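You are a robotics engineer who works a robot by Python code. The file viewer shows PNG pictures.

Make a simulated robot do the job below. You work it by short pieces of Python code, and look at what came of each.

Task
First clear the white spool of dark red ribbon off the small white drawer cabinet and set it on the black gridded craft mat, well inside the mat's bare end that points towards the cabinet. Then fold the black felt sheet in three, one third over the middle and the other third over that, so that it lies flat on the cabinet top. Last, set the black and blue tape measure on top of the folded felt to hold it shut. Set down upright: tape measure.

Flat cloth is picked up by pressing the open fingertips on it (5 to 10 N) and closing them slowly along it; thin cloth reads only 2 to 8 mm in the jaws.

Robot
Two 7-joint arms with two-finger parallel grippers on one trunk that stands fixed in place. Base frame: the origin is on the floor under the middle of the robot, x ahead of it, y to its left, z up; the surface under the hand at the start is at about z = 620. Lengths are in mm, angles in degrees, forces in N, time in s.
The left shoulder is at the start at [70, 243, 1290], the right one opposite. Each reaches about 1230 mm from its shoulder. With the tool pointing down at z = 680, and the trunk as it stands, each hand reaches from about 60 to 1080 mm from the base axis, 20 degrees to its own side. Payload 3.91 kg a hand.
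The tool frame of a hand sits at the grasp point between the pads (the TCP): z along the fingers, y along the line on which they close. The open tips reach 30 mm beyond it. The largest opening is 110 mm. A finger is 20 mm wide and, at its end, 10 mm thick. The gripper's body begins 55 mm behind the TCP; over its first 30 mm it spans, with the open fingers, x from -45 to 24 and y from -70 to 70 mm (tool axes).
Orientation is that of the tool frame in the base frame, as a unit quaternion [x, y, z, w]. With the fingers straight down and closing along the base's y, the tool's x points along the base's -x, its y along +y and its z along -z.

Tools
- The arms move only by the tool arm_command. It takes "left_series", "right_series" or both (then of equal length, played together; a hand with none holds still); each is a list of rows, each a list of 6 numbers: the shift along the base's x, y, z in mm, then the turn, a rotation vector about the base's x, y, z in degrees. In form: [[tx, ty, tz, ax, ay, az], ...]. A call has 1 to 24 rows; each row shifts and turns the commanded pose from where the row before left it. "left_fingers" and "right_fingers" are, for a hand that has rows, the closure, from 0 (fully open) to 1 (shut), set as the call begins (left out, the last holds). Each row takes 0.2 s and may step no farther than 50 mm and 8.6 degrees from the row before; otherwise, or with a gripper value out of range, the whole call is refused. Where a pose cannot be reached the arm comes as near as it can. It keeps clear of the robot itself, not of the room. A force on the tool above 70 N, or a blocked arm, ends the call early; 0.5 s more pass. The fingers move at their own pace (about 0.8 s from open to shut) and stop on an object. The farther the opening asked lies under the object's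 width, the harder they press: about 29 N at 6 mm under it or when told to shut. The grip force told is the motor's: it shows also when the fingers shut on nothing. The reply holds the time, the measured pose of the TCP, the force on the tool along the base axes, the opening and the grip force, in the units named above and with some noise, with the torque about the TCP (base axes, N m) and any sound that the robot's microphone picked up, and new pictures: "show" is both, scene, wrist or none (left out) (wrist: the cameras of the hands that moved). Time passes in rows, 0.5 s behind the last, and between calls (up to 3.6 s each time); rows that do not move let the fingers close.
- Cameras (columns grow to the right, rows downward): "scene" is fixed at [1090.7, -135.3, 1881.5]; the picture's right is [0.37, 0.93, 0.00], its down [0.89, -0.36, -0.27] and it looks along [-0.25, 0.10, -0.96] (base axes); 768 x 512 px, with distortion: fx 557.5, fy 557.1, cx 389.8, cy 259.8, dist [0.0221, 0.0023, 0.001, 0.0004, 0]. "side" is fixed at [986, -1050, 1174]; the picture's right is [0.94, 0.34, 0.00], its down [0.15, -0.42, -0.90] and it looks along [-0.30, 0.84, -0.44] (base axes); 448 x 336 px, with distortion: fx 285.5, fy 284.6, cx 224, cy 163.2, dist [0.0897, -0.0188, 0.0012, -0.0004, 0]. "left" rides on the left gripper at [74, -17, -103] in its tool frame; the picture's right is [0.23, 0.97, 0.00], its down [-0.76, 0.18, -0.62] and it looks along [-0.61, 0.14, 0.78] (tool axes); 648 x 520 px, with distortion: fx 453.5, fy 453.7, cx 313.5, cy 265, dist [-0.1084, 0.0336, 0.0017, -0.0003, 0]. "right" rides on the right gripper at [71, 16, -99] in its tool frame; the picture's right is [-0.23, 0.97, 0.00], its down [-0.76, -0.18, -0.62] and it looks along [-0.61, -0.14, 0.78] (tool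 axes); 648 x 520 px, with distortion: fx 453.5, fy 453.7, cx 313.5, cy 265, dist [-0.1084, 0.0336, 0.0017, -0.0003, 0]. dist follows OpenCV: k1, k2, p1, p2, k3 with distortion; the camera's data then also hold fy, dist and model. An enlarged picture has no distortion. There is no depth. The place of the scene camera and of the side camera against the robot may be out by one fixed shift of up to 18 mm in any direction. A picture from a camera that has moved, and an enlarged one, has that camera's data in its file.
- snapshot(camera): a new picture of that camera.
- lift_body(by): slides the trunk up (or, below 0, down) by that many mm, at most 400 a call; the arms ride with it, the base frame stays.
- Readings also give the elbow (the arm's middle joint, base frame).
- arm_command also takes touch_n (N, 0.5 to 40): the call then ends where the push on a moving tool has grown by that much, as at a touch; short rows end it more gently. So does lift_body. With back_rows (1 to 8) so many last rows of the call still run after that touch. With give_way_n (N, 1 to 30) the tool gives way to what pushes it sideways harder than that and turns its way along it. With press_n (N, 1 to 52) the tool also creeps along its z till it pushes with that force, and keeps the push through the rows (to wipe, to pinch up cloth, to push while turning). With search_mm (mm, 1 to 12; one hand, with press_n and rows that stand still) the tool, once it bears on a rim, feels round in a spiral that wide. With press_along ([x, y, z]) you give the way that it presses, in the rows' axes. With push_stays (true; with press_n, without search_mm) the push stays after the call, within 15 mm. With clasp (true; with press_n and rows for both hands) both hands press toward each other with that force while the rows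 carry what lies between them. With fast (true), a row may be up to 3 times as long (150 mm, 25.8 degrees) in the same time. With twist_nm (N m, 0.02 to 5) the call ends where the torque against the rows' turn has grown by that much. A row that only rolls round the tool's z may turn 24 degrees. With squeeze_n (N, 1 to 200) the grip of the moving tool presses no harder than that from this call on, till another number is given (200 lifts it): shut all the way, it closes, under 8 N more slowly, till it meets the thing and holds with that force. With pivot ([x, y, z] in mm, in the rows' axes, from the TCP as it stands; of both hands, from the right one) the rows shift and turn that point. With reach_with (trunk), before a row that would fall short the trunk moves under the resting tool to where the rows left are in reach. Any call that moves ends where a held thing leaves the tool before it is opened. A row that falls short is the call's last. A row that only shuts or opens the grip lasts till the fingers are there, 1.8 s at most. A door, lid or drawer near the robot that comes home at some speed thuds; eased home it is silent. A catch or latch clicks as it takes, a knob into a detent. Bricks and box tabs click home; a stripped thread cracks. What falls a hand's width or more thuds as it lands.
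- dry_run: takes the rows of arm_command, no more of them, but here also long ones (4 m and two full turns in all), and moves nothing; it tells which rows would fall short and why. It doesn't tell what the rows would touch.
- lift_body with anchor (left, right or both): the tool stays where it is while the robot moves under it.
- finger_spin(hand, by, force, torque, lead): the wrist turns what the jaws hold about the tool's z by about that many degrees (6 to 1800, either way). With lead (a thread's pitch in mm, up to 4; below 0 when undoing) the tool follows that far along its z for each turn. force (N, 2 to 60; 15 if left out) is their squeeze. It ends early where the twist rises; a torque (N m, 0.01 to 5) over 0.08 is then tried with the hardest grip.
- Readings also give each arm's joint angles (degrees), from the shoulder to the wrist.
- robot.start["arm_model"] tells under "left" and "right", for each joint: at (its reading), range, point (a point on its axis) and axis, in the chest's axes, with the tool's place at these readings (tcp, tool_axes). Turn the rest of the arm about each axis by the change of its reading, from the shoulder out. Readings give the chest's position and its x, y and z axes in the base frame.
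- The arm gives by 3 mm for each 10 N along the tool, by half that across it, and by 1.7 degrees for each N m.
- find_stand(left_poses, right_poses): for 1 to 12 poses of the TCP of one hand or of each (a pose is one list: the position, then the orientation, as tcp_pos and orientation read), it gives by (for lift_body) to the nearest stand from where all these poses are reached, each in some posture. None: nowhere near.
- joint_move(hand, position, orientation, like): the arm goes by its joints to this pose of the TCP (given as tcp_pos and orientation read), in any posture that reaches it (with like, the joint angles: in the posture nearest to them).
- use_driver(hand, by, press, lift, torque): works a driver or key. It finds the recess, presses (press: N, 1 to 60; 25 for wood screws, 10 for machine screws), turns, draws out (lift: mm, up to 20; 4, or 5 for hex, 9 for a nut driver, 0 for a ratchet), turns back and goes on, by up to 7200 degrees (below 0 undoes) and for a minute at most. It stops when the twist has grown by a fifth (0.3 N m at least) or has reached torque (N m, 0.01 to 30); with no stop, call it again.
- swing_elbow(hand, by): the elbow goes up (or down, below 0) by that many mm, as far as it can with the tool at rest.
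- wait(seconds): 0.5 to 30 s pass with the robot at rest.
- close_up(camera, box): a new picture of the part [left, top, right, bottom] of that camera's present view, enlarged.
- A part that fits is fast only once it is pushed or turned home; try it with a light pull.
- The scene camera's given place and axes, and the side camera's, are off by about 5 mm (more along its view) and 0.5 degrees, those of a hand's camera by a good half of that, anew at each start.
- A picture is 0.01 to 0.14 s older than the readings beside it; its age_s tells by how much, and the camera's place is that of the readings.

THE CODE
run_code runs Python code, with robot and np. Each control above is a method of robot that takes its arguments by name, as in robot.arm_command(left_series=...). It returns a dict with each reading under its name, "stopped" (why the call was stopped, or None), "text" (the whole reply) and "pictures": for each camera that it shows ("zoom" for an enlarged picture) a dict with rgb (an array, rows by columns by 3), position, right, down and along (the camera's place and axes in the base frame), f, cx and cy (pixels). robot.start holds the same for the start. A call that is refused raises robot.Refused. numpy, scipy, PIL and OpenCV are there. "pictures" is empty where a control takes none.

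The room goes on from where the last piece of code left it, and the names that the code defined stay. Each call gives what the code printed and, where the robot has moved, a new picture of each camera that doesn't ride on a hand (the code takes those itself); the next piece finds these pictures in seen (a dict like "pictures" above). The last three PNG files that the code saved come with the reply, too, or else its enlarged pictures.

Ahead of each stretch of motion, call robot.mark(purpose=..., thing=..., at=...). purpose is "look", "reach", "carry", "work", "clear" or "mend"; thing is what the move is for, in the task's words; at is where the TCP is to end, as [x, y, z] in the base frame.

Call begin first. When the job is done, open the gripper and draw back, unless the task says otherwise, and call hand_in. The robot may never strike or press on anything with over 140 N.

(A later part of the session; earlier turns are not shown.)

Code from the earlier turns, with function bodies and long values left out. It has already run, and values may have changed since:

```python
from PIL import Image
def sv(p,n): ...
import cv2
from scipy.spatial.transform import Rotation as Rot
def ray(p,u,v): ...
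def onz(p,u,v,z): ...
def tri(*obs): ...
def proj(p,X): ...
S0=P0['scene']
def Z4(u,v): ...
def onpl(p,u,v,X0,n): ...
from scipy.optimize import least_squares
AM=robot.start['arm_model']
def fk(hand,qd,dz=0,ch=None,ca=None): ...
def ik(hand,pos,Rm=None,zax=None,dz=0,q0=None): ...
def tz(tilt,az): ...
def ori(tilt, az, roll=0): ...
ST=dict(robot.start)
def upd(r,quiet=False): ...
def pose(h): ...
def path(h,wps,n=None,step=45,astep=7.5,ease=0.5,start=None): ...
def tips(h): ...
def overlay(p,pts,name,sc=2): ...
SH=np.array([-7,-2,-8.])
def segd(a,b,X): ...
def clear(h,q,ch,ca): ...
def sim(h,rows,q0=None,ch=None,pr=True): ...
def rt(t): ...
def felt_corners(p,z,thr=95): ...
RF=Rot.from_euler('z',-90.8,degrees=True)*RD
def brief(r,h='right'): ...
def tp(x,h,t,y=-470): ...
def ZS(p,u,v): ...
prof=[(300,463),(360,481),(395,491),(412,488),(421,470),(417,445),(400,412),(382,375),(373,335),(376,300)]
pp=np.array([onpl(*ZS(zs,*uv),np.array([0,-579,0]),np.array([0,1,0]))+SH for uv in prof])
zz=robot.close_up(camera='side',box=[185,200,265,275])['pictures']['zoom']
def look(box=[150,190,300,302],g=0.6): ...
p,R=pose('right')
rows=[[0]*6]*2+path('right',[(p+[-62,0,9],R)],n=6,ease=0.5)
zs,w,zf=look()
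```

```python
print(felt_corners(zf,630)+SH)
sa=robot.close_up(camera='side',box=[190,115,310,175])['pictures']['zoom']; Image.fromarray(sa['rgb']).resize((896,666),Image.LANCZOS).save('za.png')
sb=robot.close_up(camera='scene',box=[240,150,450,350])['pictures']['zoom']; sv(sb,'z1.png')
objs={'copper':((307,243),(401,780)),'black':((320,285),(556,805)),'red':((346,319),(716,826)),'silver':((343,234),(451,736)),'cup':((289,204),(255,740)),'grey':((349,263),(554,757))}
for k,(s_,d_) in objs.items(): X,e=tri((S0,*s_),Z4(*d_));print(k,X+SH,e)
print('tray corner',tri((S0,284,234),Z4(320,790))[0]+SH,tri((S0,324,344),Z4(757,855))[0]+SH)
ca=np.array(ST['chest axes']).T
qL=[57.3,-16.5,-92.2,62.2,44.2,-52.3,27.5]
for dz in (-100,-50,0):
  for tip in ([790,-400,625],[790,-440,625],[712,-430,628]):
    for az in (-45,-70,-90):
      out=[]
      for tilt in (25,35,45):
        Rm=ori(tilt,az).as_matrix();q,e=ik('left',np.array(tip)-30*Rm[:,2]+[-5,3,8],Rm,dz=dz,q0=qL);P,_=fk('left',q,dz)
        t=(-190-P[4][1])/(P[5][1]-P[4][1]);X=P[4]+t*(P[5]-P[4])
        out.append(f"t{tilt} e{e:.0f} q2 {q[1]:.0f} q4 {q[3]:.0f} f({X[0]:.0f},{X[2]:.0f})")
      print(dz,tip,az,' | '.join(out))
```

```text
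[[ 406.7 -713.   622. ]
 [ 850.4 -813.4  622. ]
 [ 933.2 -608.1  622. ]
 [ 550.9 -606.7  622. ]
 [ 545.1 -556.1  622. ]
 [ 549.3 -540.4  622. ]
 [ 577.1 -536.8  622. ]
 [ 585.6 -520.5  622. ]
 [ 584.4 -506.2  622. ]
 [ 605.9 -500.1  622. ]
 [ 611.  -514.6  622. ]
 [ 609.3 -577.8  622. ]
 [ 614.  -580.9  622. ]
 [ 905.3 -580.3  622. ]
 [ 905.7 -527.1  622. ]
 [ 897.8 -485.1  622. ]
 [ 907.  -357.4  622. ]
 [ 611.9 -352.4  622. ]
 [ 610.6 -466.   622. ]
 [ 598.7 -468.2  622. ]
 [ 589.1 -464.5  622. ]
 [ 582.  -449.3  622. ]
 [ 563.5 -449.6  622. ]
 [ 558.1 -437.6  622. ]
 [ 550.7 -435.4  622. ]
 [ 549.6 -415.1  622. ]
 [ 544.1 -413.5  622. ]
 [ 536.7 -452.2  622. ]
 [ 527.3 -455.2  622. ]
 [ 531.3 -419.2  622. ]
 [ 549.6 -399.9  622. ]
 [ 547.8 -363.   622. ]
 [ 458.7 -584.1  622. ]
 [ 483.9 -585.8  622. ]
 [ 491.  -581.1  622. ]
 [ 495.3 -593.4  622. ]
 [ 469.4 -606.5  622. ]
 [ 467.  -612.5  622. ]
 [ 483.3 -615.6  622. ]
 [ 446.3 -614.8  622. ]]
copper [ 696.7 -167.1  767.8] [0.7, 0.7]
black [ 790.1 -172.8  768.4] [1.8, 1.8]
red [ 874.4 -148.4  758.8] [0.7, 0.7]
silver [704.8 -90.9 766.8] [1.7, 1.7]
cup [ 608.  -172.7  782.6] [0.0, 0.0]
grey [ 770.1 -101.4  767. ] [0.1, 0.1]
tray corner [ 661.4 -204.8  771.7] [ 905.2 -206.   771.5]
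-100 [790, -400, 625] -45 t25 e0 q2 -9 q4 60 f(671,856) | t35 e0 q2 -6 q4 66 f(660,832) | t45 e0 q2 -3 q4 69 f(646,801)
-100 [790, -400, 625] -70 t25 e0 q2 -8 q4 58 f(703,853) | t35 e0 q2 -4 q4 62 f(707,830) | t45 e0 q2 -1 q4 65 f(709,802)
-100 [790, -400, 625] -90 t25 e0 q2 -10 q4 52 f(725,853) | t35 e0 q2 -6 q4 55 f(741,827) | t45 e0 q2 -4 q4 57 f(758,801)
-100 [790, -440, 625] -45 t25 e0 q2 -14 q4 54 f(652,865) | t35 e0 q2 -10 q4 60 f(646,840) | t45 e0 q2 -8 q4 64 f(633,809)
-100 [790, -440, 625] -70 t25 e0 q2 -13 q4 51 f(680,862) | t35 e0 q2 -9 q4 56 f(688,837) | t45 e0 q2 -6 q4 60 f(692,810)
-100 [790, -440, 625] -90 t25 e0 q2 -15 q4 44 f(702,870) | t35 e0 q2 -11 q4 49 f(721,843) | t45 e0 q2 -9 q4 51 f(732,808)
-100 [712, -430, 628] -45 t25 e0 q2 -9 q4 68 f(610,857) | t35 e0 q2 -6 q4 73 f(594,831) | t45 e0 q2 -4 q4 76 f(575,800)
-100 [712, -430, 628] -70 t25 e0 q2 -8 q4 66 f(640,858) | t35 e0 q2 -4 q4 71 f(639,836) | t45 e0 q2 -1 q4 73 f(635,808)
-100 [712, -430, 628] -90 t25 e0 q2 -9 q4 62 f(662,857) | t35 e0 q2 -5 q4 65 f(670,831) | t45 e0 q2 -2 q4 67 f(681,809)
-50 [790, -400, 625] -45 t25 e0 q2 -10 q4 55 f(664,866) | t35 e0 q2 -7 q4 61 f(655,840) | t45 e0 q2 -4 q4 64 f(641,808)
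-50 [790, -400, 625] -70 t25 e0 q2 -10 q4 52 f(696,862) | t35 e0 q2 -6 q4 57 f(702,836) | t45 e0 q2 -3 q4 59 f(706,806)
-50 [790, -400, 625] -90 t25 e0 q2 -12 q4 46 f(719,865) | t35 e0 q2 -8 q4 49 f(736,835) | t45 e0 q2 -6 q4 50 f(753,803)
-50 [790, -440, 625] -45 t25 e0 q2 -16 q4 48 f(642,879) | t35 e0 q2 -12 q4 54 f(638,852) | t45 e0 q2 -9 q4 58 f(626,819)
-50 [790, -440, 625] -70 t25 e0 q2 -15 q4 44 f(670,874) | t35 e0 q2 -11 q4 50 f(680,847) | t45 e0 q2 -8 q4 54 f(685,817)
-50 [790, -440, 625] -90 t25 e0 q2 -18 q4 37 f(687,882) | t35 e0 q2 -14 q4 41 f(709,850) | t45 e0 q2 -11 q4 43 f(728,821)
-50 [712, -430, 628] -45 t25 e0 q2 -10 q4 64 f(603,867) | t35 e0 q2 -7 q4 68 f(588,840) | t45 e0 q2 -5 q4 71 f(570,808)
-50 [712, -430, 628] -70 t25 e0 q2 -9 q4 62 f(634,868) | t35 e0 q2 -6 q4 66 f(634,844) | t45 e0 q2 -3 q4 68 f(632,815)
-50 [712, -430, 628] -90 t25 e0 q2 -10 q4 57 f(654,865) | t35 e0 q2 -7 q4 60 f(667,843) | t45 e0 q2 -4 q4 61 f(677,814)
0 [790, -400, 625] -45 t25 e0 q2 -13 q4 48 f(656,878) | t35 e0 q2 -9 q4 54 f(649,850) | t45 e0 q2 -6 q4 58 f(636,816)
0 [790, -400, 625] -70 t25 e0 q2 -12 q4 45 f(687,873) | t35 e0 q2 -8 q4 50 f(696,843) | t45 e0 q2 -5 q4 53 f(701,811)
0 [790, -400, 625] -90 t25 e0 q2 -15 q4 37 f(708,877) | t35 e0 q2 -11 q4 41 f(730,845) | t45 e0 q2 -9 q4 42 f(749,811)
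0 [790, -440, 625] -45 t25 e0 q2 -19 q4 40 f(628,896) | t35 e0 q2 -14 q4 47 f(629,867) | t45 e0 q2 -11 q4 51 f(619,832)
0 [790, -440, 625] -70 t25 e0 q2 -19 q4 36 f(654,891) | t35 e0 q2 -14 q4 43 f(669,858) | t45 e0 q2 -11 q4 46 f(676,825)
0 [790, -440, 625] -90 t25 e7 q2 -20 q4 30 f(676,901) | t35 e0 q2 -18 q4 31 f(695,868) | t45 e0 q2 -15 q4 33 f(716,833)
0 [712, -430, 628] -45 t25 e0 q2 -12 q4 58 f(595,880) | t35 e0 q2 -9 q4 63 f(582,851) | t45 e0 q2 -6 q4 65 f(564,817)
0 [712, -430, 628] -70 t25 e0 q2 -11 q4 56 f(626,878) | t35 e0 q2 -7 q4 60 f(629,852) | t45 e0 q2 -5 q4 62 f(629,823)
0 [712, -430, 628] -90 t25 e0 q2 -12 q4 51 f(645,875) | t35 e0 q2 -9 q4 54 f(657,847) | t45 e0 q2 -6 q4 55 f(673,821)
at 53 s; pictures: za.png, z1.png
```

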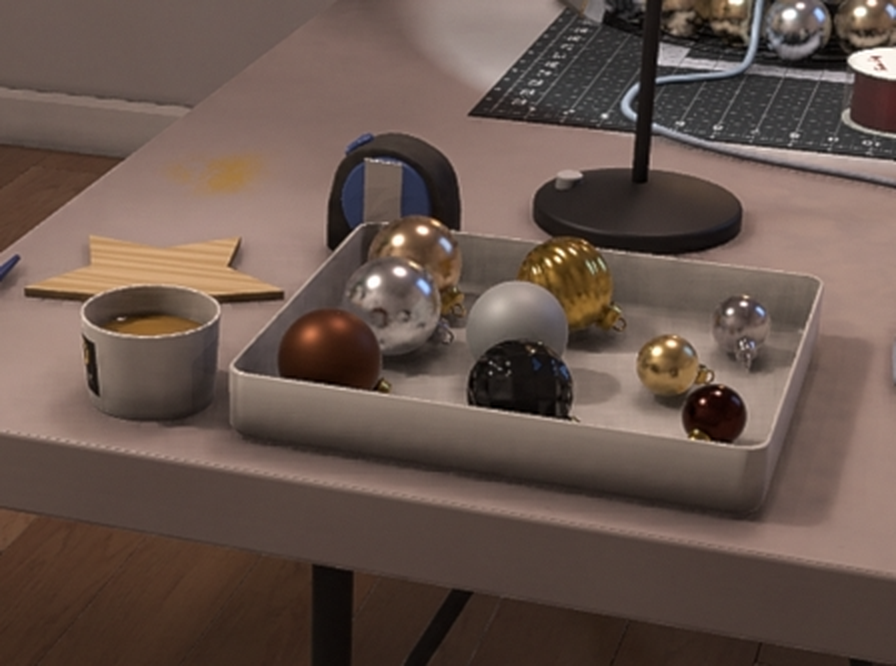

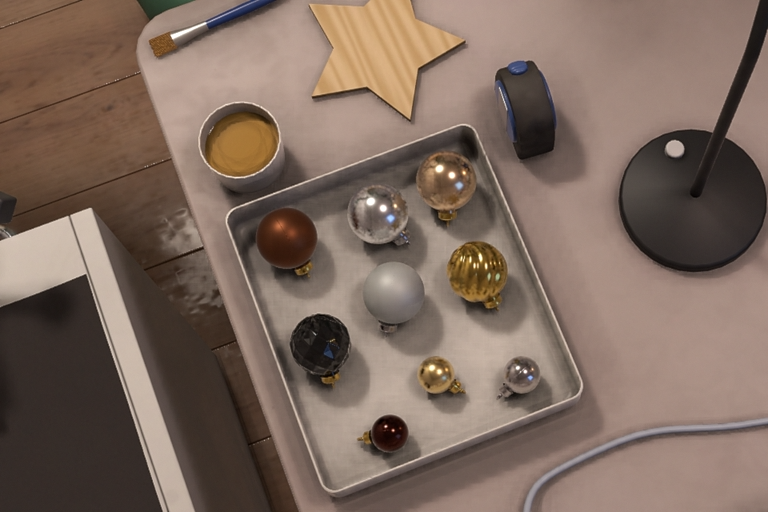

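```python
BA=np.array([[697,-167,768],[790,-173,768],[705,-91,767],[770,-101,767],[608,-173,760],[700,-20,767],[785,-25,767],[660,58,780],[661,-205,750],[750,-205,750]],float)
def simc(h,rows,q0=None,dz=0,pr=True):
    q=np.array(ST[h+'_joint angles']) if q0 is None else np.array(q0)
    ch=np.array(ST['chest position'])+[0,0,dz];ca=np.array(ST['chest axes']).T;out=[]
    P,R=fk(h,q,ch=ch,ca=ca);p=P[-1].copy();R=Rot.from_matrix(R);rg=np.array(AM[h]['range'])
    for i,row in enumerate(rows):
        p=p+row[:3];R=Rot.from_rotvec(np.radians(row[3:]))*R;qq=np.clip(q,rg[:,0]+1,rg[:,1]-1)
        def f(x):
            P,Rm=fk(h,x,ch=ch,ca=ca);return np.r_[P[-1]-p,(Rot.from_matrix(Rm)*R.inv()).as_rotvec()*300,0.05*(x-qq)]
        s=least_squares(f,qq,bounds=(rg[:,0],rg[:,1]));q=s.x
        c,e=clear(h,q,ch,ca);P,Rm=fk(h,q,ch=ch,ca=ca)
        tb=min(segd(P[3],P[4],BA).min()-10,segd(P[4],P[5],BA).min())-25
        dr=min(np.linalg.norm([max(0,X[0]-350),max(0,X[1]+715),max(0,X[2]-850)]) for X in np.linspace(P[3],P[4],5))
        out.append((min(c),tb,dr,np.linalg.norm(s.fun[:6])))
        if pr: print(i,p.round(0),'el',e.round(0),'lamp',min(c),'tab',round(tb),'dres',round(dr),q.round(0),round(out[-1][3]))
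    o=np.array(out);print(h,'min lamp/table/dresser',o[:,:3].min(0).round(0),'err',o[:,3].max().round(1),'q',q.round(0),'el',e.round(0))
    return q
def lt(tip,R): return (np.array(tip,float)-30*R.as_matrix()[:,2],R)
print(pose('left')[0])
RLp=ori(24,-55)
wp=[([720,440,900],ori(30,-25)),([590,260,870],ori(28,-30)),([590,-50,865],ori(26,-42)),([680,-280,860],ori(24,-52)),lt([800,-380,770],RLp)]
rowsL=path('left',wp,step=49,ease=0.3);print(len(rowsL));qs=simc('left',rowsL)
for tipy in (-400,-425,-450):
  for R_ in (ori(18,-55),RLp,ori(24,-75)):
    q=simc('left',path('left',[lt([790,tipy,625],R_)],start=lt([800,-380,770],RLp)),q0=qs,pr=False)
rows=path('right',[tp(760,70,45),tp(872,50,0),tp(872,0,0)],step=45);q1=simc('right',rows)
rows=path('right',[tp(865,25,8),tp(848,52,25),tp(818,66,45),tp(785,55,60),tp(758,23,66)],start=tp(872,0,0),step=25);q2=simc('right',rows,q0=q1)
```

```text
1436 [ 66.  67. -75. 100.  74. -53.  11.] 0
1 [803. 461. 970.] el [ 275.  738. 1199.] lamp 106 tab 542 dres 1437 [ 65.  69. -76. 102.  73. -52.  12.] 0
2 [781. 458. 952.] el [ 261.  743. 1198.] lamp 102 tab 528 dres 1437 [ 63.  70. -76. 105.  71. -50.  14.] 0
3 [759. 454. 935.] el [ 249.  748. 1198.] lamp 101 tab 514 dres 1437 [ 62.  72. -77. 107.  69. -49.  15.] 0
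4 [737. 449. 920.] el [ 237.  752. 1198.] lamp 101 tab 502 dres 1437 [ 60.  73. -78. 109.  68. -47.  17.] 0
5 [715. 443. 909.] el [ 226.  756. 1200.] lamp 103 tab 493 dres 1436 [ 59.  74. -78. 112.  66. -47.  18.] 0
6 [691. 432. 902.] el [ 216.  760. 1202.] lamp 102 tab 483 dres 1435 [ 58.  75. -79. 115.  64. -46.  20.] 0
7 [664. 411. 895.] el [ 210.  761. 1201.] lamp 98 tab 466 dres 1428 [ 57.  76. -80. 118.  60. -47.  24.] 0
8 [635. 381. 889.] el [ 209.  761. 1196.] lamp 94 tab 445 dres 1416 [ 55.  76. -80. 122.  56. -48.  28.] 0
9 [609. 344. 884.] el [ 217.  756. 1186.] lamp 92 tab 421 dres 1398 [ 54.  74. -81. 126.  51. -50.  34.] 0
10 [589. 302. 880.] el [ 234.  747. 1169.] lamp 93 tab 396 dres 1374 [ 53.  72. -81. 129.  47. -53.  38.] 0
11 [581. 261. 878.] el [ 260.  732. 1148.] lamp 93 tab 371 dres 1347 [ 53.  68. -81. 131.  44. -57.  41.] 0
12 [581. 220. 877.] el [ 290.  712. 1127.] lamp 92 tab 347 dres 1317 [ 53.  63. -82. 131.  43. -60.  43.] 0
13 [581. 176. 876.] el [ 323.  687. 1106.] lamp 101 tab 323 dres 1282 [ 54.  58. -82. 130.  42. -64.  44.] 0
14 [581. 128. 875.] el [ 357.  655. 1085.] lamp 118 tab 302 dres 1244 [ 54.  53. -83. 130.  41. -67.  45.] 0
15 [581.  80. 875.] el [ 390.  618. 1066.] lamp 128 tab 287 dres 1202 [ 55.  47. -83. 128.  40. -70.  46.] 0
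16 [581.  32. 874.] el [ 421.  579. 1049.] lamp 126 tab 278 dres 1160 [ 55.  42. -84. 127.  40. -72.  47.] 0
17 [581. -14. 874.] el [ 447.  538. 1037.] lamp 123 tab 275 dres 1118 [ 56.  37. -84. 124.  40. -74.  47.] 0
18 [581. -58. 873.] el [ 468.  497. 1027.] lamp 118 tab 271 dres 1078 [ 56.  32. -85. 122.  40. -75.  47.] 0
19 [ 587. -101.  872.] el [ 488.  456. 1022.] lamp 106 tab 263 dres 1039 [ 57.  27. -85. 118.  41. -76.  47.] 0
20 [ 599. -143.  872.] el [ 505.  416. 1020.] lamp 97 tab 252 dres 1002 [ 58.  22. -85. 114.  42. -76.  45.] 0
21 [ 615. -182.  871.] el [ 518.  377. 1021.] lamp 91 tab 243 dres 968 [ 59.  18. -85. 109.  43. -76.  43.] 0
22 [ 633. -217.  870.] el [ 529.  342. 1024.] lamp 85 tab 237 dres 938 [ 60.  14. -85. 104.  45. -75.  41.] 0
23 [ 650. -248.  870.] el [ 536.  311. 1028.] lamp 81 tab 232 dres 913 [ 60.  11. -85.  99.  46. -74.  38.] 0
24 [ 667. -273.  868.] el [ 541.  284. 1032.] lamp 75 tab 228 dres 892 [ 61.   8. -85.  95.  48. -72.  35.] 0
25 [ 684. -294.  865.] el [ 544.  261. 1035.] lamp 74 tab 222 dres 874 [ 62.   6. -85.  91.  49. -71.  33.] 0
26 [ 702. -313.  857.] el [ 545.  239. 1036.] lamp 79 tab 216 dres 857 [ 62.   3. -85.  86.  50. -70.  30.] 0
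27 [ 721. -330.  846.] el [ 545.  217. 1037.] lamp 87 tab 210 dres 841 [ 62.   1. -85.  81.  50. -68.  27.] 0
28 [ 742. -344.  833.] el [ 543.  196. 1037.] lamp 98 tab 205 dres 825 [ 62.  -1. -85.  76.  51. -66.  24.] 0
29 [ 763. -357.  819.] el [ 540.  174. 1037.] lamp 111 tab 201 dres 809 [ 62.  -4. -85.  70.  53. -64.  21.] 0
30 [ 784. -369.  806.] el [ 537.  151. 1038.] lamp 128 tab 197 dres 793 [ 61.  -6. -84.  64.  54. -61.  17.] 0
left min lamp/table/dresser [ 74. 197. 793.] err 0.0 q [ 61.  -6. -84.  64.  54. -61.  17.] el [ 537.  151. 1038.]
left min lamp/table/dresser [139. 103. 705.] err 0.0 q [ 55. -16. -87.  41.  55. -55.   7.] el [ 485.   59. 1001.]
left min lamp/table/dresser [138.  88. 725.] err 0.0 q [ 54. -13. -87.  46.  52. -50.  10.] el [487.  87. 988.]
left min lamp/table/dresser [137.  83. 730.] err 0.0 q [ 54. -14. -85.  42.  65. -50. -20.] el [488.  81. 992.]
left min lamp/table/dresser [141. 117. 672.] err 0.0 q [ 55. -20. -87.  35.  56. -54.   5.] el [ 472.   22. 1009.]
left min lamp/table/dresser [140. 100. 696.] err 0.0 q [ 54. -17. -87.  41.  53. -49.   9.] el [478.  54. 994.]
left min lamp/table/dresser [139.  95. 698.] err 0.0 q [ 54. -18. -84.  36.  66. -50. -22.] el [ 478.   45. 1000.]
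left min lamp/table/dresser [140. 128. 654.] err 8.2 q [ 56. -23. -90.  31.  60. -52.   5.] el [ 467.   -0. 1021.]
left min lamp/table/dresser [139. 111. 663.] err 0.0 q [ 54. -21. -87.  34.  54. -48.   6.] el [ 465.   17. 1004.]
left min lamp/table/dresser [138. 112. 663.] err 0.0 q [ 54. -23. -83.  28.  67. -49. -26.] el [ 463.    4. 1012.]
0 [ 665. -469.  680.] el [  13. -566.  861.] lamp 553 tab 287 dres 150 [-12.  38.  -9. 101.  -1. -22. 130.] 0
1 [ 676. -469.  689.] el [  32. -585.  874.] lamp 548 tab 280 dres 132 [-10.  40. -11. 102.   3. -26. 130.] 0
2 [ 690. -469.  700.] el [  56. -604.  890.] lamp 542 tab 274 dres 118 [ -7.  43. -14. 102.   8. -31. 129.] 0
3 [ 708. -469.  711.] el [  86. -621.  906.] lamp 535 tab 269 dres 110 [ -2.  46. -18. 102.  14. -36. 127.] 0
4 [ 728. -469.  719.] el [ 120. -630.  919.] lamp 528 tab 266 dres 109 [  3.  48. -21. 101.  21. -42. 124.] 0
5 [ 751. -469.  719.] el [ 157. -629.  925.] lamp 521 tab 265 dres 114 [  9.  48. -24.  98.  28. -49. 120.] 0
6 [ 779. -469.  719.] el [ 199. -619.  927.] lamp 516 tab 269 dres 124 [ 15.  46. -27.  93.  35. -56. 116.] 0
7 [ 808. -469.  718.] el [ 244. -602.  929.] lamp 512 tab 275 dres 138 [ 21.  44. -29.  87.  39. -64. 111.] 0
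8 [ 833. -469.  716.] el [ 286. -582.  933.] lamp 512 tab 278 dres 157 [ 27.  41. -31.  81.  43. -71. 108.] 0
9 [ 852. -469.  714.] el [ 322. -563.  940.] lamp 514 tab 285 dres 176 [ 32.  39. -33.  74.  45. -77. 105.] 0
10 [ 862. -469.  711.] el [ 349. -547.  947.] lamp 517 tab 291 dres 194 [ 35.  37. -34.  69.  46. -81. 103.] 0
11 [ 866. -469.  709.] el [ 368. -536.  952.] lamp 518 tab 294 dres 207 [ 38.  35. -35.  65.  47. -85. 102.] 0
12 [ 866. -469.  699.] el [ 371. -531.  951.] lamp 518 tab 290 dres 211 [ 38.  35. -36.  64.  47. -85. 101.] 0
13 [ 866. -469.  678.] el [ 373. -523.  946.] lamp 519 tab 281 dres 216 [ 38.  34. -36.  61.  46. -83. 100.] 0
14 [ 866. -469.  658.] el [ 375. -516.  942.] lamp 519 tab 273 dres 221 [ 38.  33. -36.  59.  46. -82.  99.] 0
right min lamp/table/dresser [512. 265. 109.] err 0.0 q [ 38.  33. -36.  59.  46. -82.  99.] el [ 375. -516.  942.]
0 [ 863. -469.  667.] el [ 362. -527.  940.] lamp 517 tab 275 dres 209 [ 36.  34. -36.  63.  46. -80. 101.] 0
1 [ 859. -469.  676.] el [ 348. -538.  937.] lamp 516 tab 276 dres 198 [ 35.  36. -35.  66.  45. -79. 102.] 0
2 [ 853. -469.  685.] el [ 332. -549.  935.] lamp 515 tab 275 dres 185 [ 33.  37. -34.  70.  45. -76. 103.] 0
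3 [ 847. -469.  694.] el [ 311. -562.  931.] lamp 513 tab 273 dres 172 [ 30.  39. -33.  74.  43. -73. 105.] 0
4 [ 838. -469.  702.] el [ 287. -575.  927.] lamp 512 tab 271 dres 160 [ 27.  40. -31.  79.  42. -68. 107.] 0
5 [ 828. -469.  708.] el [ 259. -587.  922.] lamp 512 tab 269 dres 147 [ 23.  42. -29.  83.  39. -63. 110.] 0
6 [ 815. -469.  712.] el [ 228. -596.  916.] lamp 513 tab 268 dres 136 [ 19.  43. -27.  87.  35. -56. 112.] 0
7 [ 801. -469.  715.] el [ 196. -600.  908.] lamp 515 tab 261 dres 129 [ 14.  43. -25.  91.  30. -49. 115.] 0
8 [ 785. -469.  715.] el [ 163. -597.  895.] lamp 518 tab 255 dres 126 [  9.  43. -21.  94.  23. -42. 118.] 0
9 [ 768. -469.  708.] el [ 130. -584.  878.] lamp 522 tab 252 dres 134 [  4.  41. -17.  95.  17. -35. 119.] 0
10 [ 754. -469.  699.] el [ 102. -565.  859.] lamp 526 tab 252 dres 150 [ -0.  38. -13.  95.  12. -29. 120.] 0
11 [ 743. -469.  690.] el [  87. -554.  850.] lamp 529 tab 254 dres 161 [ -2.  36. -12.  95.   9. -25. 120.] 0
12 [ 735. -469.  680.] el [  76. -544.  843.] lamp 532 tab 257 dres 171 [ -3.  35. -10.  94.   8. -23. 120.] 0
13 [ 730. -469.  671.] el [  68. -535.  837.] lamp 535 tab 259 dres 180 [ -4.  34.  -9.  94.   6. -21. 120.] 0
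14 [ 725. -469.  663.] el [  62. -527.  831.] lamp 537 tab 262 dres 188 [ -5.  33.  -9.  93.   5. -19. 120.] 0
right min lamp/table/dresser [512. 252. 126.] err 0.0 q [ -5.  33.  -9.  93.   5. -19. 120.] el [  62. -527.  831.]
at 53 s; pictures: none, as the robot has not moved
```

```python
rowsR=path('right',[tp(665,62,40),tp(644,40,0)],step=45,ease=0.3);q1=simc('right',rowsR);print(len(rowsR))
for T in (-35,-45,-55,-65):
    rows=path('right',[tp(644,0,0)],start=tp(644,40,0))+path('right',[tp(648,25,-8),tp(665,52,T*.38),tp(695,64,T*.68),tp(725,52,T*.9),tp(752,23,T)],start=tp(644,0,0),step=25);q2=simc('right',rows,q0=q1,pr=False)
    q2=simc('right',rows,q0=sim('right',[[0,0,10,0,0,0]]*8,q0=q1,pr=False),dz=-80,pr=False)
    print(T,robot.dry_run(right_series=path('right',[tp(644,40,0)],n=4)+path('right',[tp(752,23,T)],start=tp(644,40,0),n=12,ease=0))['text'])
```

```text
0 [ 652. -469.  681.] el [   4. -573.  868.] lamp 558 tab 293 dres 143 [-13.  39.  -9. 103.  -0. -24. 130.] 0
1 [ 649. -469.  691.] el [  13. -599.  888.] lamp 557 tab 293 dres 122 [-13.  42. -11. 105.   4. -29. 130.] 0
2 [ 645. -469.  701.] el [  26. -623.  910.] lamp 556 tab 294 dres 110 [-12.  46. -13. 107.  10. -35. 130.] 0
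3 [ 642. -469.  709.] el [  42. -645.  932.] lamp 555 tab 296 dres 106 [-10.  49. -15. 108.  16. -41. 129.] 0
4 [ 640. -469.  713.] el [  62. -659.  948.] lamp 552 tab 295 dres 108 [ -7.  52. -18. 109.  23. -47. 127.] 0
5 [ 639. -469.  713.] el [  82. -667.  958.] lamp 548 tab 292 dres 111 [ -3.  53. -20. 108.  30. -53. 124.] 0
6 [ 639. -469.  712.] el [ 102. -669.  962.] lamp 544 tab 289 dres 114 [  0.  54. -22. 107.  36. -60. 122.] 0
7 [ 638. -469.  711.] el [ 120. -667.  963.] lamp 541 tab 286 dres 117 [  3.  54. -24. 106.  41. -67. 120.] 0
8 [ 638. -469.  709.] el [ 136. -664.  961.] lamp 537 tab 283 dres 118 [  6.  53. -25. 104.  44. -72. 118.] 0
9 [ 638. -469.  706.] el [ 150. -659.  959.] lamp 535 tab 280 dres 119 [  9.  53. -27. 102.  47. -77. 117.] 0
10 [ 638. -469.  702.] el [ 163. -655.  956.] lamp 532 tab 277 dres 120 [ 11.  52. -28. 100.  49. -81. 116.] 0
11 [ 638. -469.  698.] el [ 174. -649.  953.] lamp 531 tab 274 dres 120 [ 12.  51. -29.  99.  51. -85. 115.] 0
right min lamp/table/dresser [531. 274. 106.] err 0.0 q [ 12.  51. -29.  99.  51. -85. 115.] el [ 174. -649.  953.]
12
right min lamp/table/dresser [512. 258. 116.] err 0.0 q [  40.   33.  -42.   56.   55. -113.  100.] el [ 387. -516.  953.]
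right min lamp/table/dresser [512. 258.  66.] err 0.0 q [  45.   40.  -51.   65.   68. -115.  107.] el [ 388. -567.  924.]
-35 every row is in reach
right min lamp/table/dresser [512. 258. 116.] err 0.0 q [  48.   32.  -58.   44.   67. -115.   99.] el [ 435. -499.  991.]
right min lamp/table/dresser [512. 258.  66.] err 0.0 q [  56.   39.  -72.   56.   82. -115.  106.] el [ 436. -556.  974.]
-45 every row is in reach
right min lamp/table/dresser [512. 258. 116.] err 0.0 q [  58.   26.  -84.   28.   86. -115.   93.] el [ 491. -448. 1027.]
right min lamp/table/dresser [512. 258.  66.] err 0.0 q [  66.   35.  -97.   45.  101. -115.  102.] el [ 488. -519. 1017.]
-55 every row is in reach
right min lamp/table/dresser [512. 238. 116.] err 15.8 q [  64.   16. -147.   13.  140. -115.   81.] el [ 523. -369. 1030.]
right min lamp/table/dresser [512. 258.  66.] err 0.1 q [  74.   24. -138.   32.  133. -115.   90.] el [ 543. -433. 1043.]
-65 right hand would fall short: row 16 (row 16: joint 6 at its end (1 is at the shoulder); short by 11.0 mm and 5.0 degrees; the last pose is in reach with the trunk moved by -50.0 mm; with reach_with the robot looks for a place from which the rows are in reach)
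at 53 s; pictures: scene, side
```

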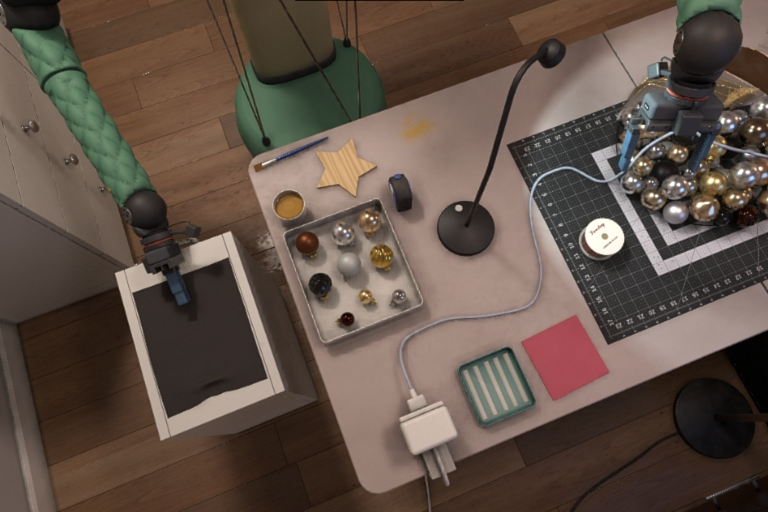

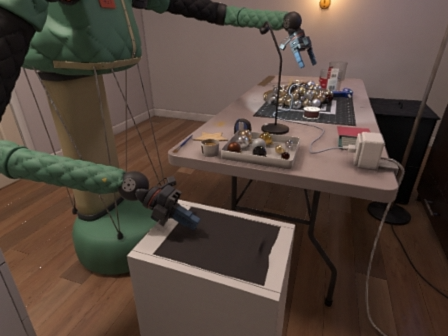

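```python
RLp=ori(22,-55)
SB=lt([680,-295,785],RLp)
wp=[([720,440,900],ori(30,-25)),([590,260,870],ori(28,-30)),([590,-30,865],ori(26,-42)),([640,-210,862],ori(23,-52)),SB]
rowsL=path('left',wp,step=49,ease=0.3);print(len(rowsL));qs=simc('left',rowsL,pr=False)
rowsR=path('right',[tp(688,38,40),tp(672,40,14),tp(645,30,0)],step=45,ease=0.3);simc('right',rowsR,pr=False);print(len(rowsR))
k=len(rowsL)-len(rowsR)
robot.mark(purpose='reach',thing='black felt sheet',at=SB[0].tolist())
print(robot.dry_run(left_series=rowsL[:k])['text'])
r=brief(robot.arm_command(left_series=rowsL[:k],left_fingers=1,show='wrist'),'left');L5=r['pictures']['left'];sv(L5,'l.png')
print(robot.dry_run(left_series=rowsL[k:],right_series=rowsR)['text']);simc('left',rowsL[k:],pr=False)
```

```text
28
left min lamp/table/dresser [ 79. 203. 873.] err 0.0 q [ 60.   6. -87.  90.  49. -70.  31.] el [ 535.  268. 1018.]
right min lamp/table/dresser [530. 270. 106.] err 0.0 q [ 13.  51. -30.  98.  50. -84. 115.] el [ 176. -648.  953.]
12
every row is in reach
{'left_tcp_pos': [592.1, 82.2, 868.8], 'left_orientation': [0.311, 0.922, -0.072, 0.22], 'left_force': [-0.4, 0.5, 0.5], 'left_ft_torque': [0.02, 0.0, -0.01], 'left_finger_gap': 0.0, 'left_grasp_force': 0.0, 'left_elbow': [392.2, 616.9, 1069.6]} None ['clock: 57.5', "left joints allow a turn about the tool's z of: [260.0, -190.0]", 'stops so far: 2']
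every row is in reach
left min lamp/table/dresser [ 77. 202. 871.] err 0.0 q [ 60.   6. -87.  90.  49. -70.  31.] el [ 536.  265. 1020.]
at 58 s; pictures: scene, side, l.png
```

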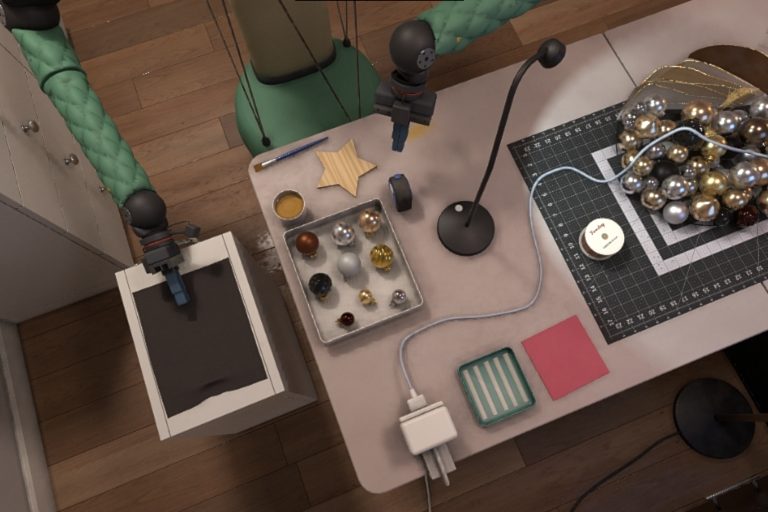

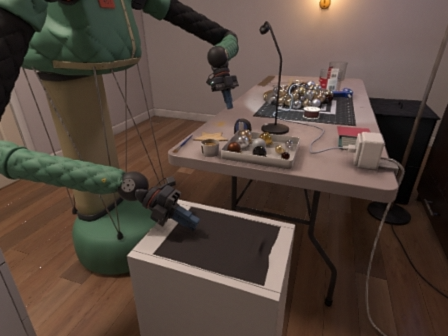

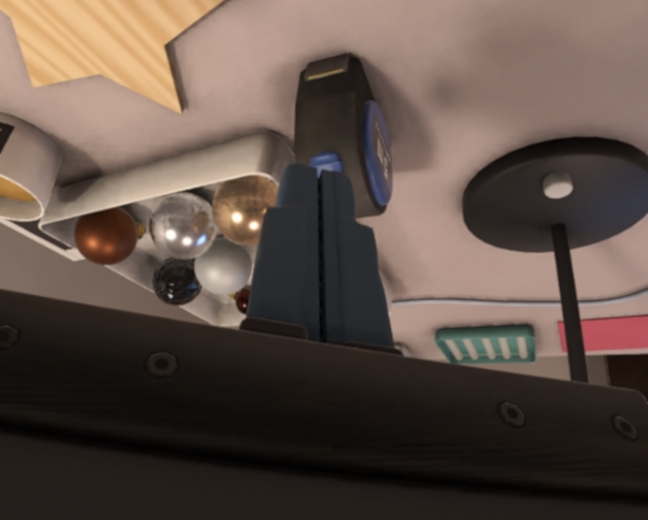

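```python
TL=robot.close_up(camera='left',box=[240,40,465,220])['pictures']['zoom'];sv(TL,'zb.png')
robot.mark(purpose='reach',thing='black felt sheet',at=[645,-470,651])
r=brief(robot.arm_command(left_series=rowsL[k:],right_series=rowsR,right_fingers=0.6))
print(ST['left_tcp_pos'],ST['left_elbow'])
zs,w,zf=look()
g=cv2.cvtColor(w['rgb'],cv2.COLOR_RGB2GRAY).astype(float)
for v in (10,60,110,150):
    u=np.argmax(-np.diff(cv2.GaussianBlur(g,(5,5),1)[v,50:330]))+50.5; print(v,u,onz(w,u,v,621.5))
```

```text
{'right_tcp_pos': [644.6, -470.2, 681.4], 'right_orientation': [0.714, 0.7, 0.003, -0.002], 'right_force': [0.1, 0.2, 0.4], 'right_ft_torque': [-0.03, 0.01, -0.03], 'right_finger_gap': 44.3, 'right_grasp_force': 0.0, 'right_elbow': [180.5, -659.6, 962.1]} None ['clock: 61.0', "left joints allow a turn about the tool's z of: [240.0, -170.0]", "right joints allow a turn about the tool's z of: [110.0, -300.0]", 'stops so far: 2']
[675.8, -283.6, 812.1] [541.9, 270.9, 1017.5]
10 177.5 [ 615.  -409.   621.5]
60 196.5 [ 615.  -425.2  621.5]
110 214.5 [ 614.7 -443.   621.5]
150 229.5 [ 614.5 -458.8  621.5]
at 61 s; pictures: scene, side, za.png, r.png, z1.png
```

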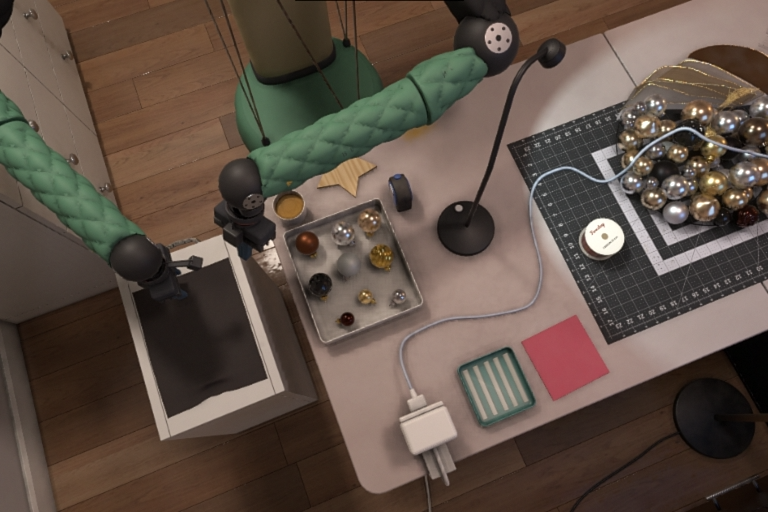

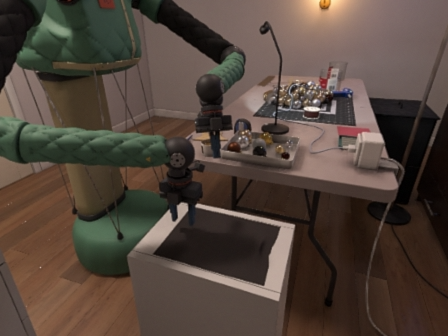

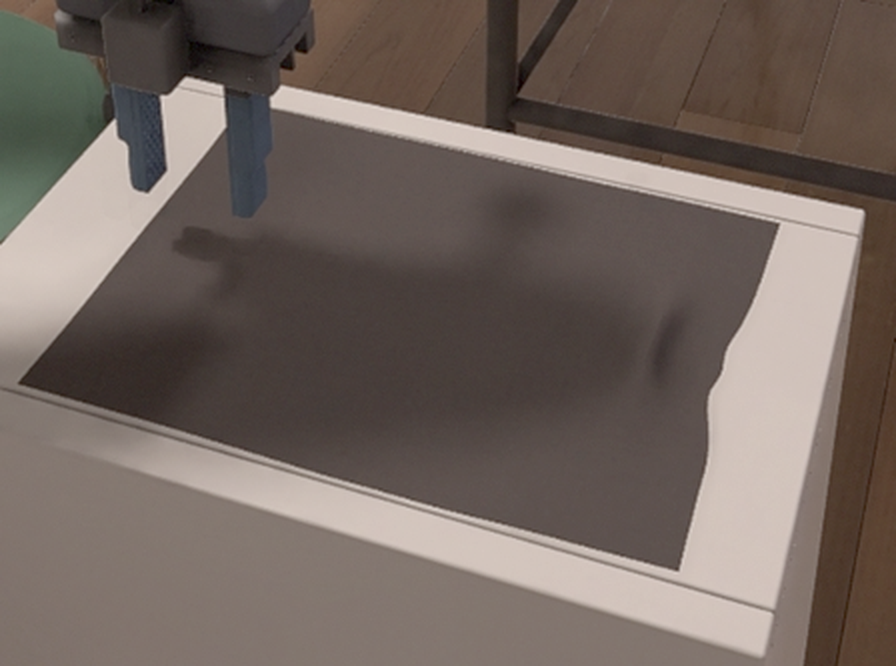

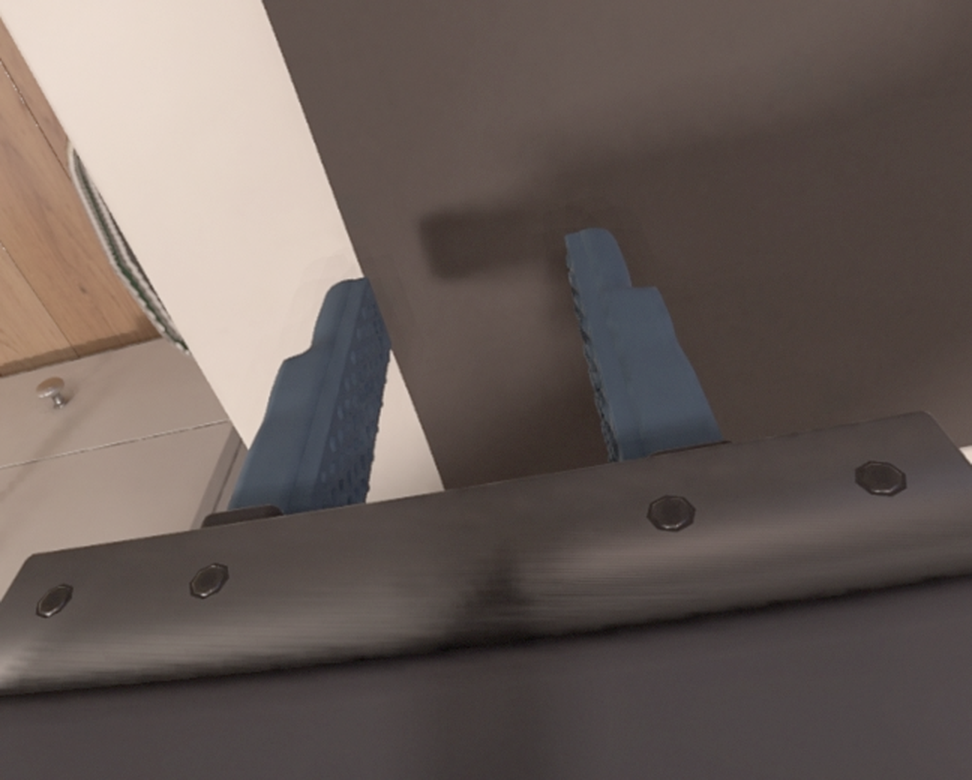

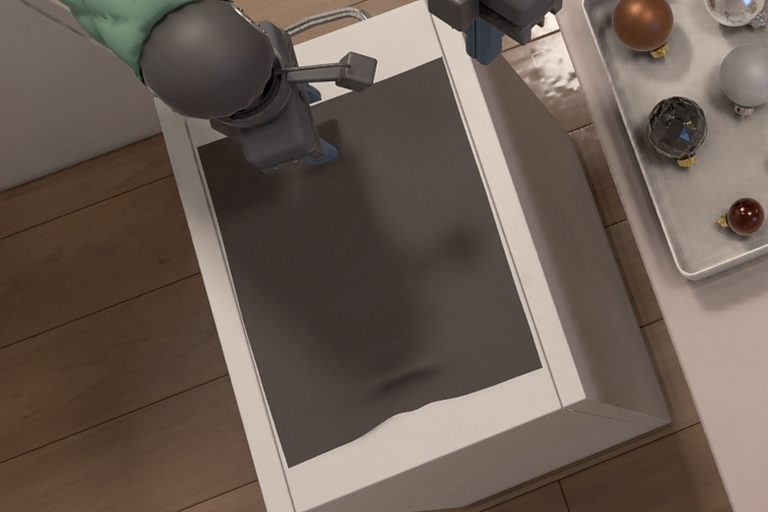

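```python
p,R=pose('right')
rows=path('right',[([646,-468,656],RF)],n=3,ease=0.3)
r=brief(robot.arm_command(right_series=rows+[[0,0,-2.5,0,0,0]]*5,touch_n=4))
assert r['stopped'] and 648<r['right_tcp_pos'][2]<654
robot.mark(purpose='work',thing='black felt sheet',at=[646,-468,651])
r=brief(robot.arm_command(right_series=[[0]*6]*4,press_n=7,push_stays=True))
r=brief(robot.arm_command(right_series=[[0]*6]*10,press_n=7,right_fingers=1,squeeze_n=7.5))
zs,w,zf=look()
```

```text
{'right_tcp_pos': [647.6, -469.2, 651.4], 'right_orientation': [0.71, 0.704, 0.0, -0.003], 'right_force': [0.7, -0.1, 0.6], 'right_ft_torque': [-0.02, -0.03, 0.0], 'right_finger_gap': 44.3, 'right_grasp_force': 0.2, 'right_elbow': [187.0, -651.6, 952.6]} stopped in row 7 (right hand): the force on the tool changed by as much as was asked; the commanded pose now lies on the row's line, as far along as the tool got ['clock: 63.3', "right joints allow a turn about the tool's z of: [110.0, -300.0]", 'stops so far: 2', "stopped in row 7 (right hand): the force on the tool changed by as much as was asked; the commanded pose now lies on the row's line, as far along as the tool got"]
{'right_tcp_pos': [646.5, -467.1, 650.7], 'right_orientation': [0.71, 0.704, 0.0, -0.002], 'right_force': [-1.2, 1.1, 7.6], 'right_mean force': [-0.55, -0.37, 6.41], 'right_still pressing with': 7, 'right_ft_torque': [-0.02, -0.09, 0.0], 'right_finger_gap': 44.3, 'right_grasp_force': 0.1, 'right_elbow': [184.4, -648.2, 950.9]} None ['clock: 64.2', "right joints allow a turn about the tool's z of: [110.0, -300.0]", 'stops so far: 2']
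{'right_tcp_pos': [646.6, -468.0, 650.5], 'right_orientation': [0.712, 0.703, 0.0, -0.002], 'right_force': [0.1, 0.3, 7.8], 'right_mean force': [0.34, 0.0, 7.14], 'right_ft_torque': [0.08, -0.01, -0.04], 'right_finger_gap': 4.8, 'right_grasp_force': 9.7, 'right_elbow': [184.4, -648.2, 950.9]} None ['clock: 69.4', "right joints allow a turn about the tool's z of: [110.0, -300.0]", 'stops so far: 2']
at 69 s; pictures: scene, side, za.png, r.png, z1.png
```

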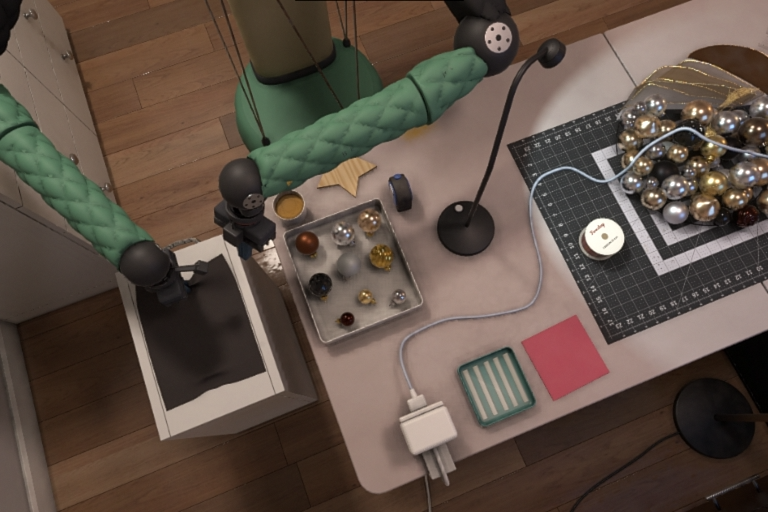

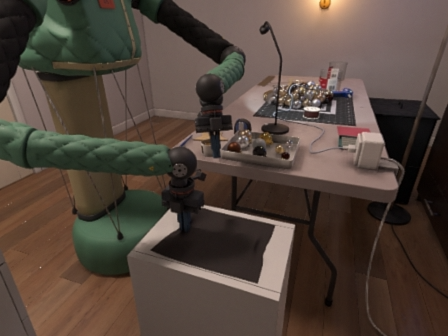

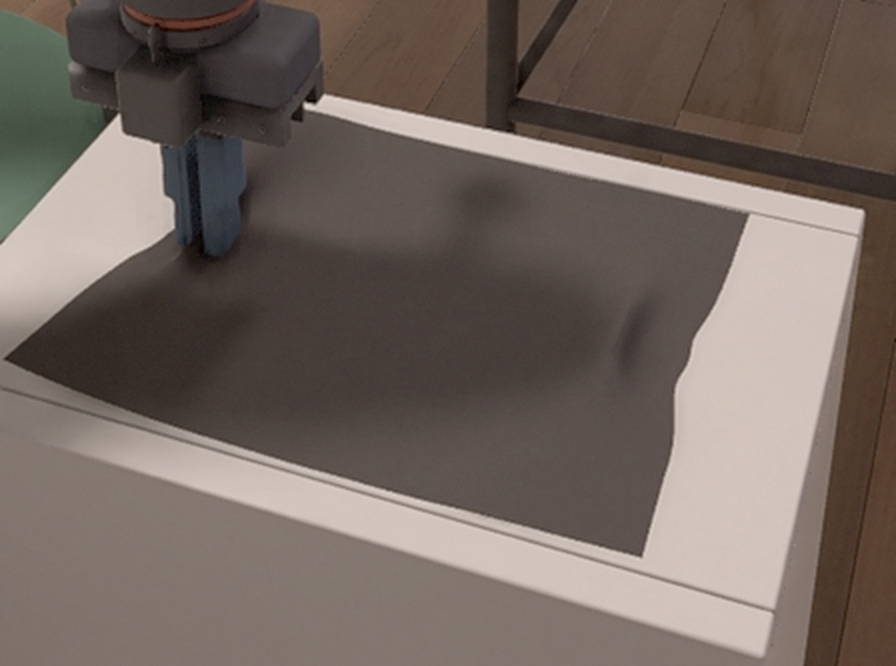

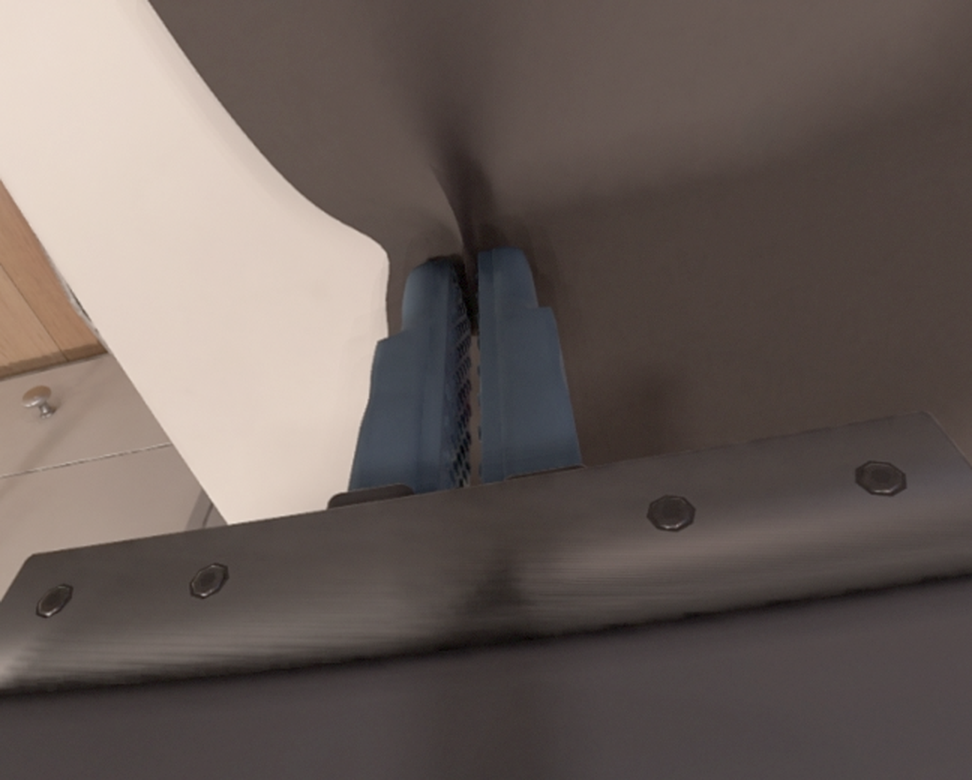

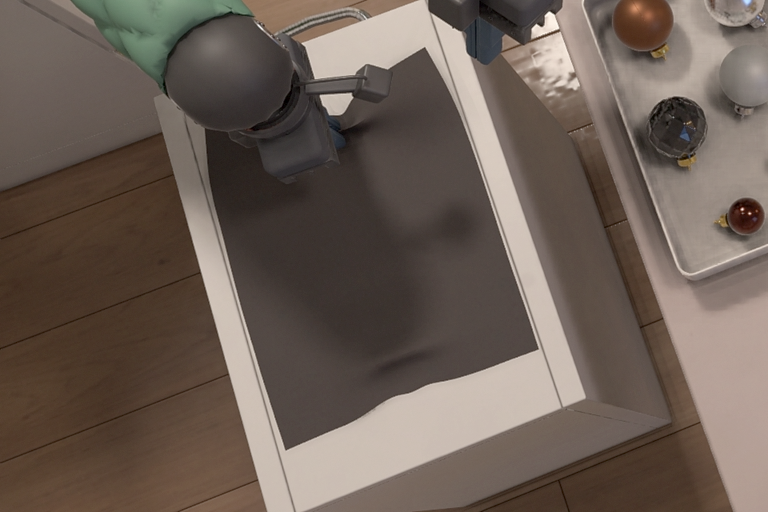

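```python
T=-50
def tq(x,h,t): return tp(x,h,t,-468)
rows=[[0]*6]*2+path('right',[tq(651,25,-8),tq(667,50,-20),tq(697,62,-34),tq(724,50,-45),tq(744,23,T)],step=22,astep=6,ease=0.3)
print(len(rows),robot.dry_run(right_series=rows)['text']); simc('right',rows,pr=False)
robot.mark(purpose='work',thing='black felt sheet',at=tq(744,23,T)[0].tolist())
r=brief(robot.arm_command(right_series=rows,right_fingers=1,squeeze_n=15))
zs,w,zf=look()
```

```text
14 every row is in reach
right min lamp/table/dresser [510. 256. 113.] err 0.0 q [  53.   32.  -71.   42.   78. -115.  100.] el [ 456. -504. 1010.]
{'right_tcp_pos': [769.8, -465.1, 662.0], 'right_orientation': [0.645, 0.637, -0.301, -0.296], 'right_force': [0.1, -0.2, 0.6], 'right_ft_torque': [0.01, 0.0, -0.01], 'right_finger_gap': 2.3, 'right_grasp_force': 15.0, 'right_elbow': [455.0, -504.0, 1012.4]} None ['clock: 73.2', "right joints allow a turn about the tool's z of: [70.0, -270.0]", 'stops so far: 2']
at 73 s; pictures: scene, side, za.png, r.png, z1.png
```

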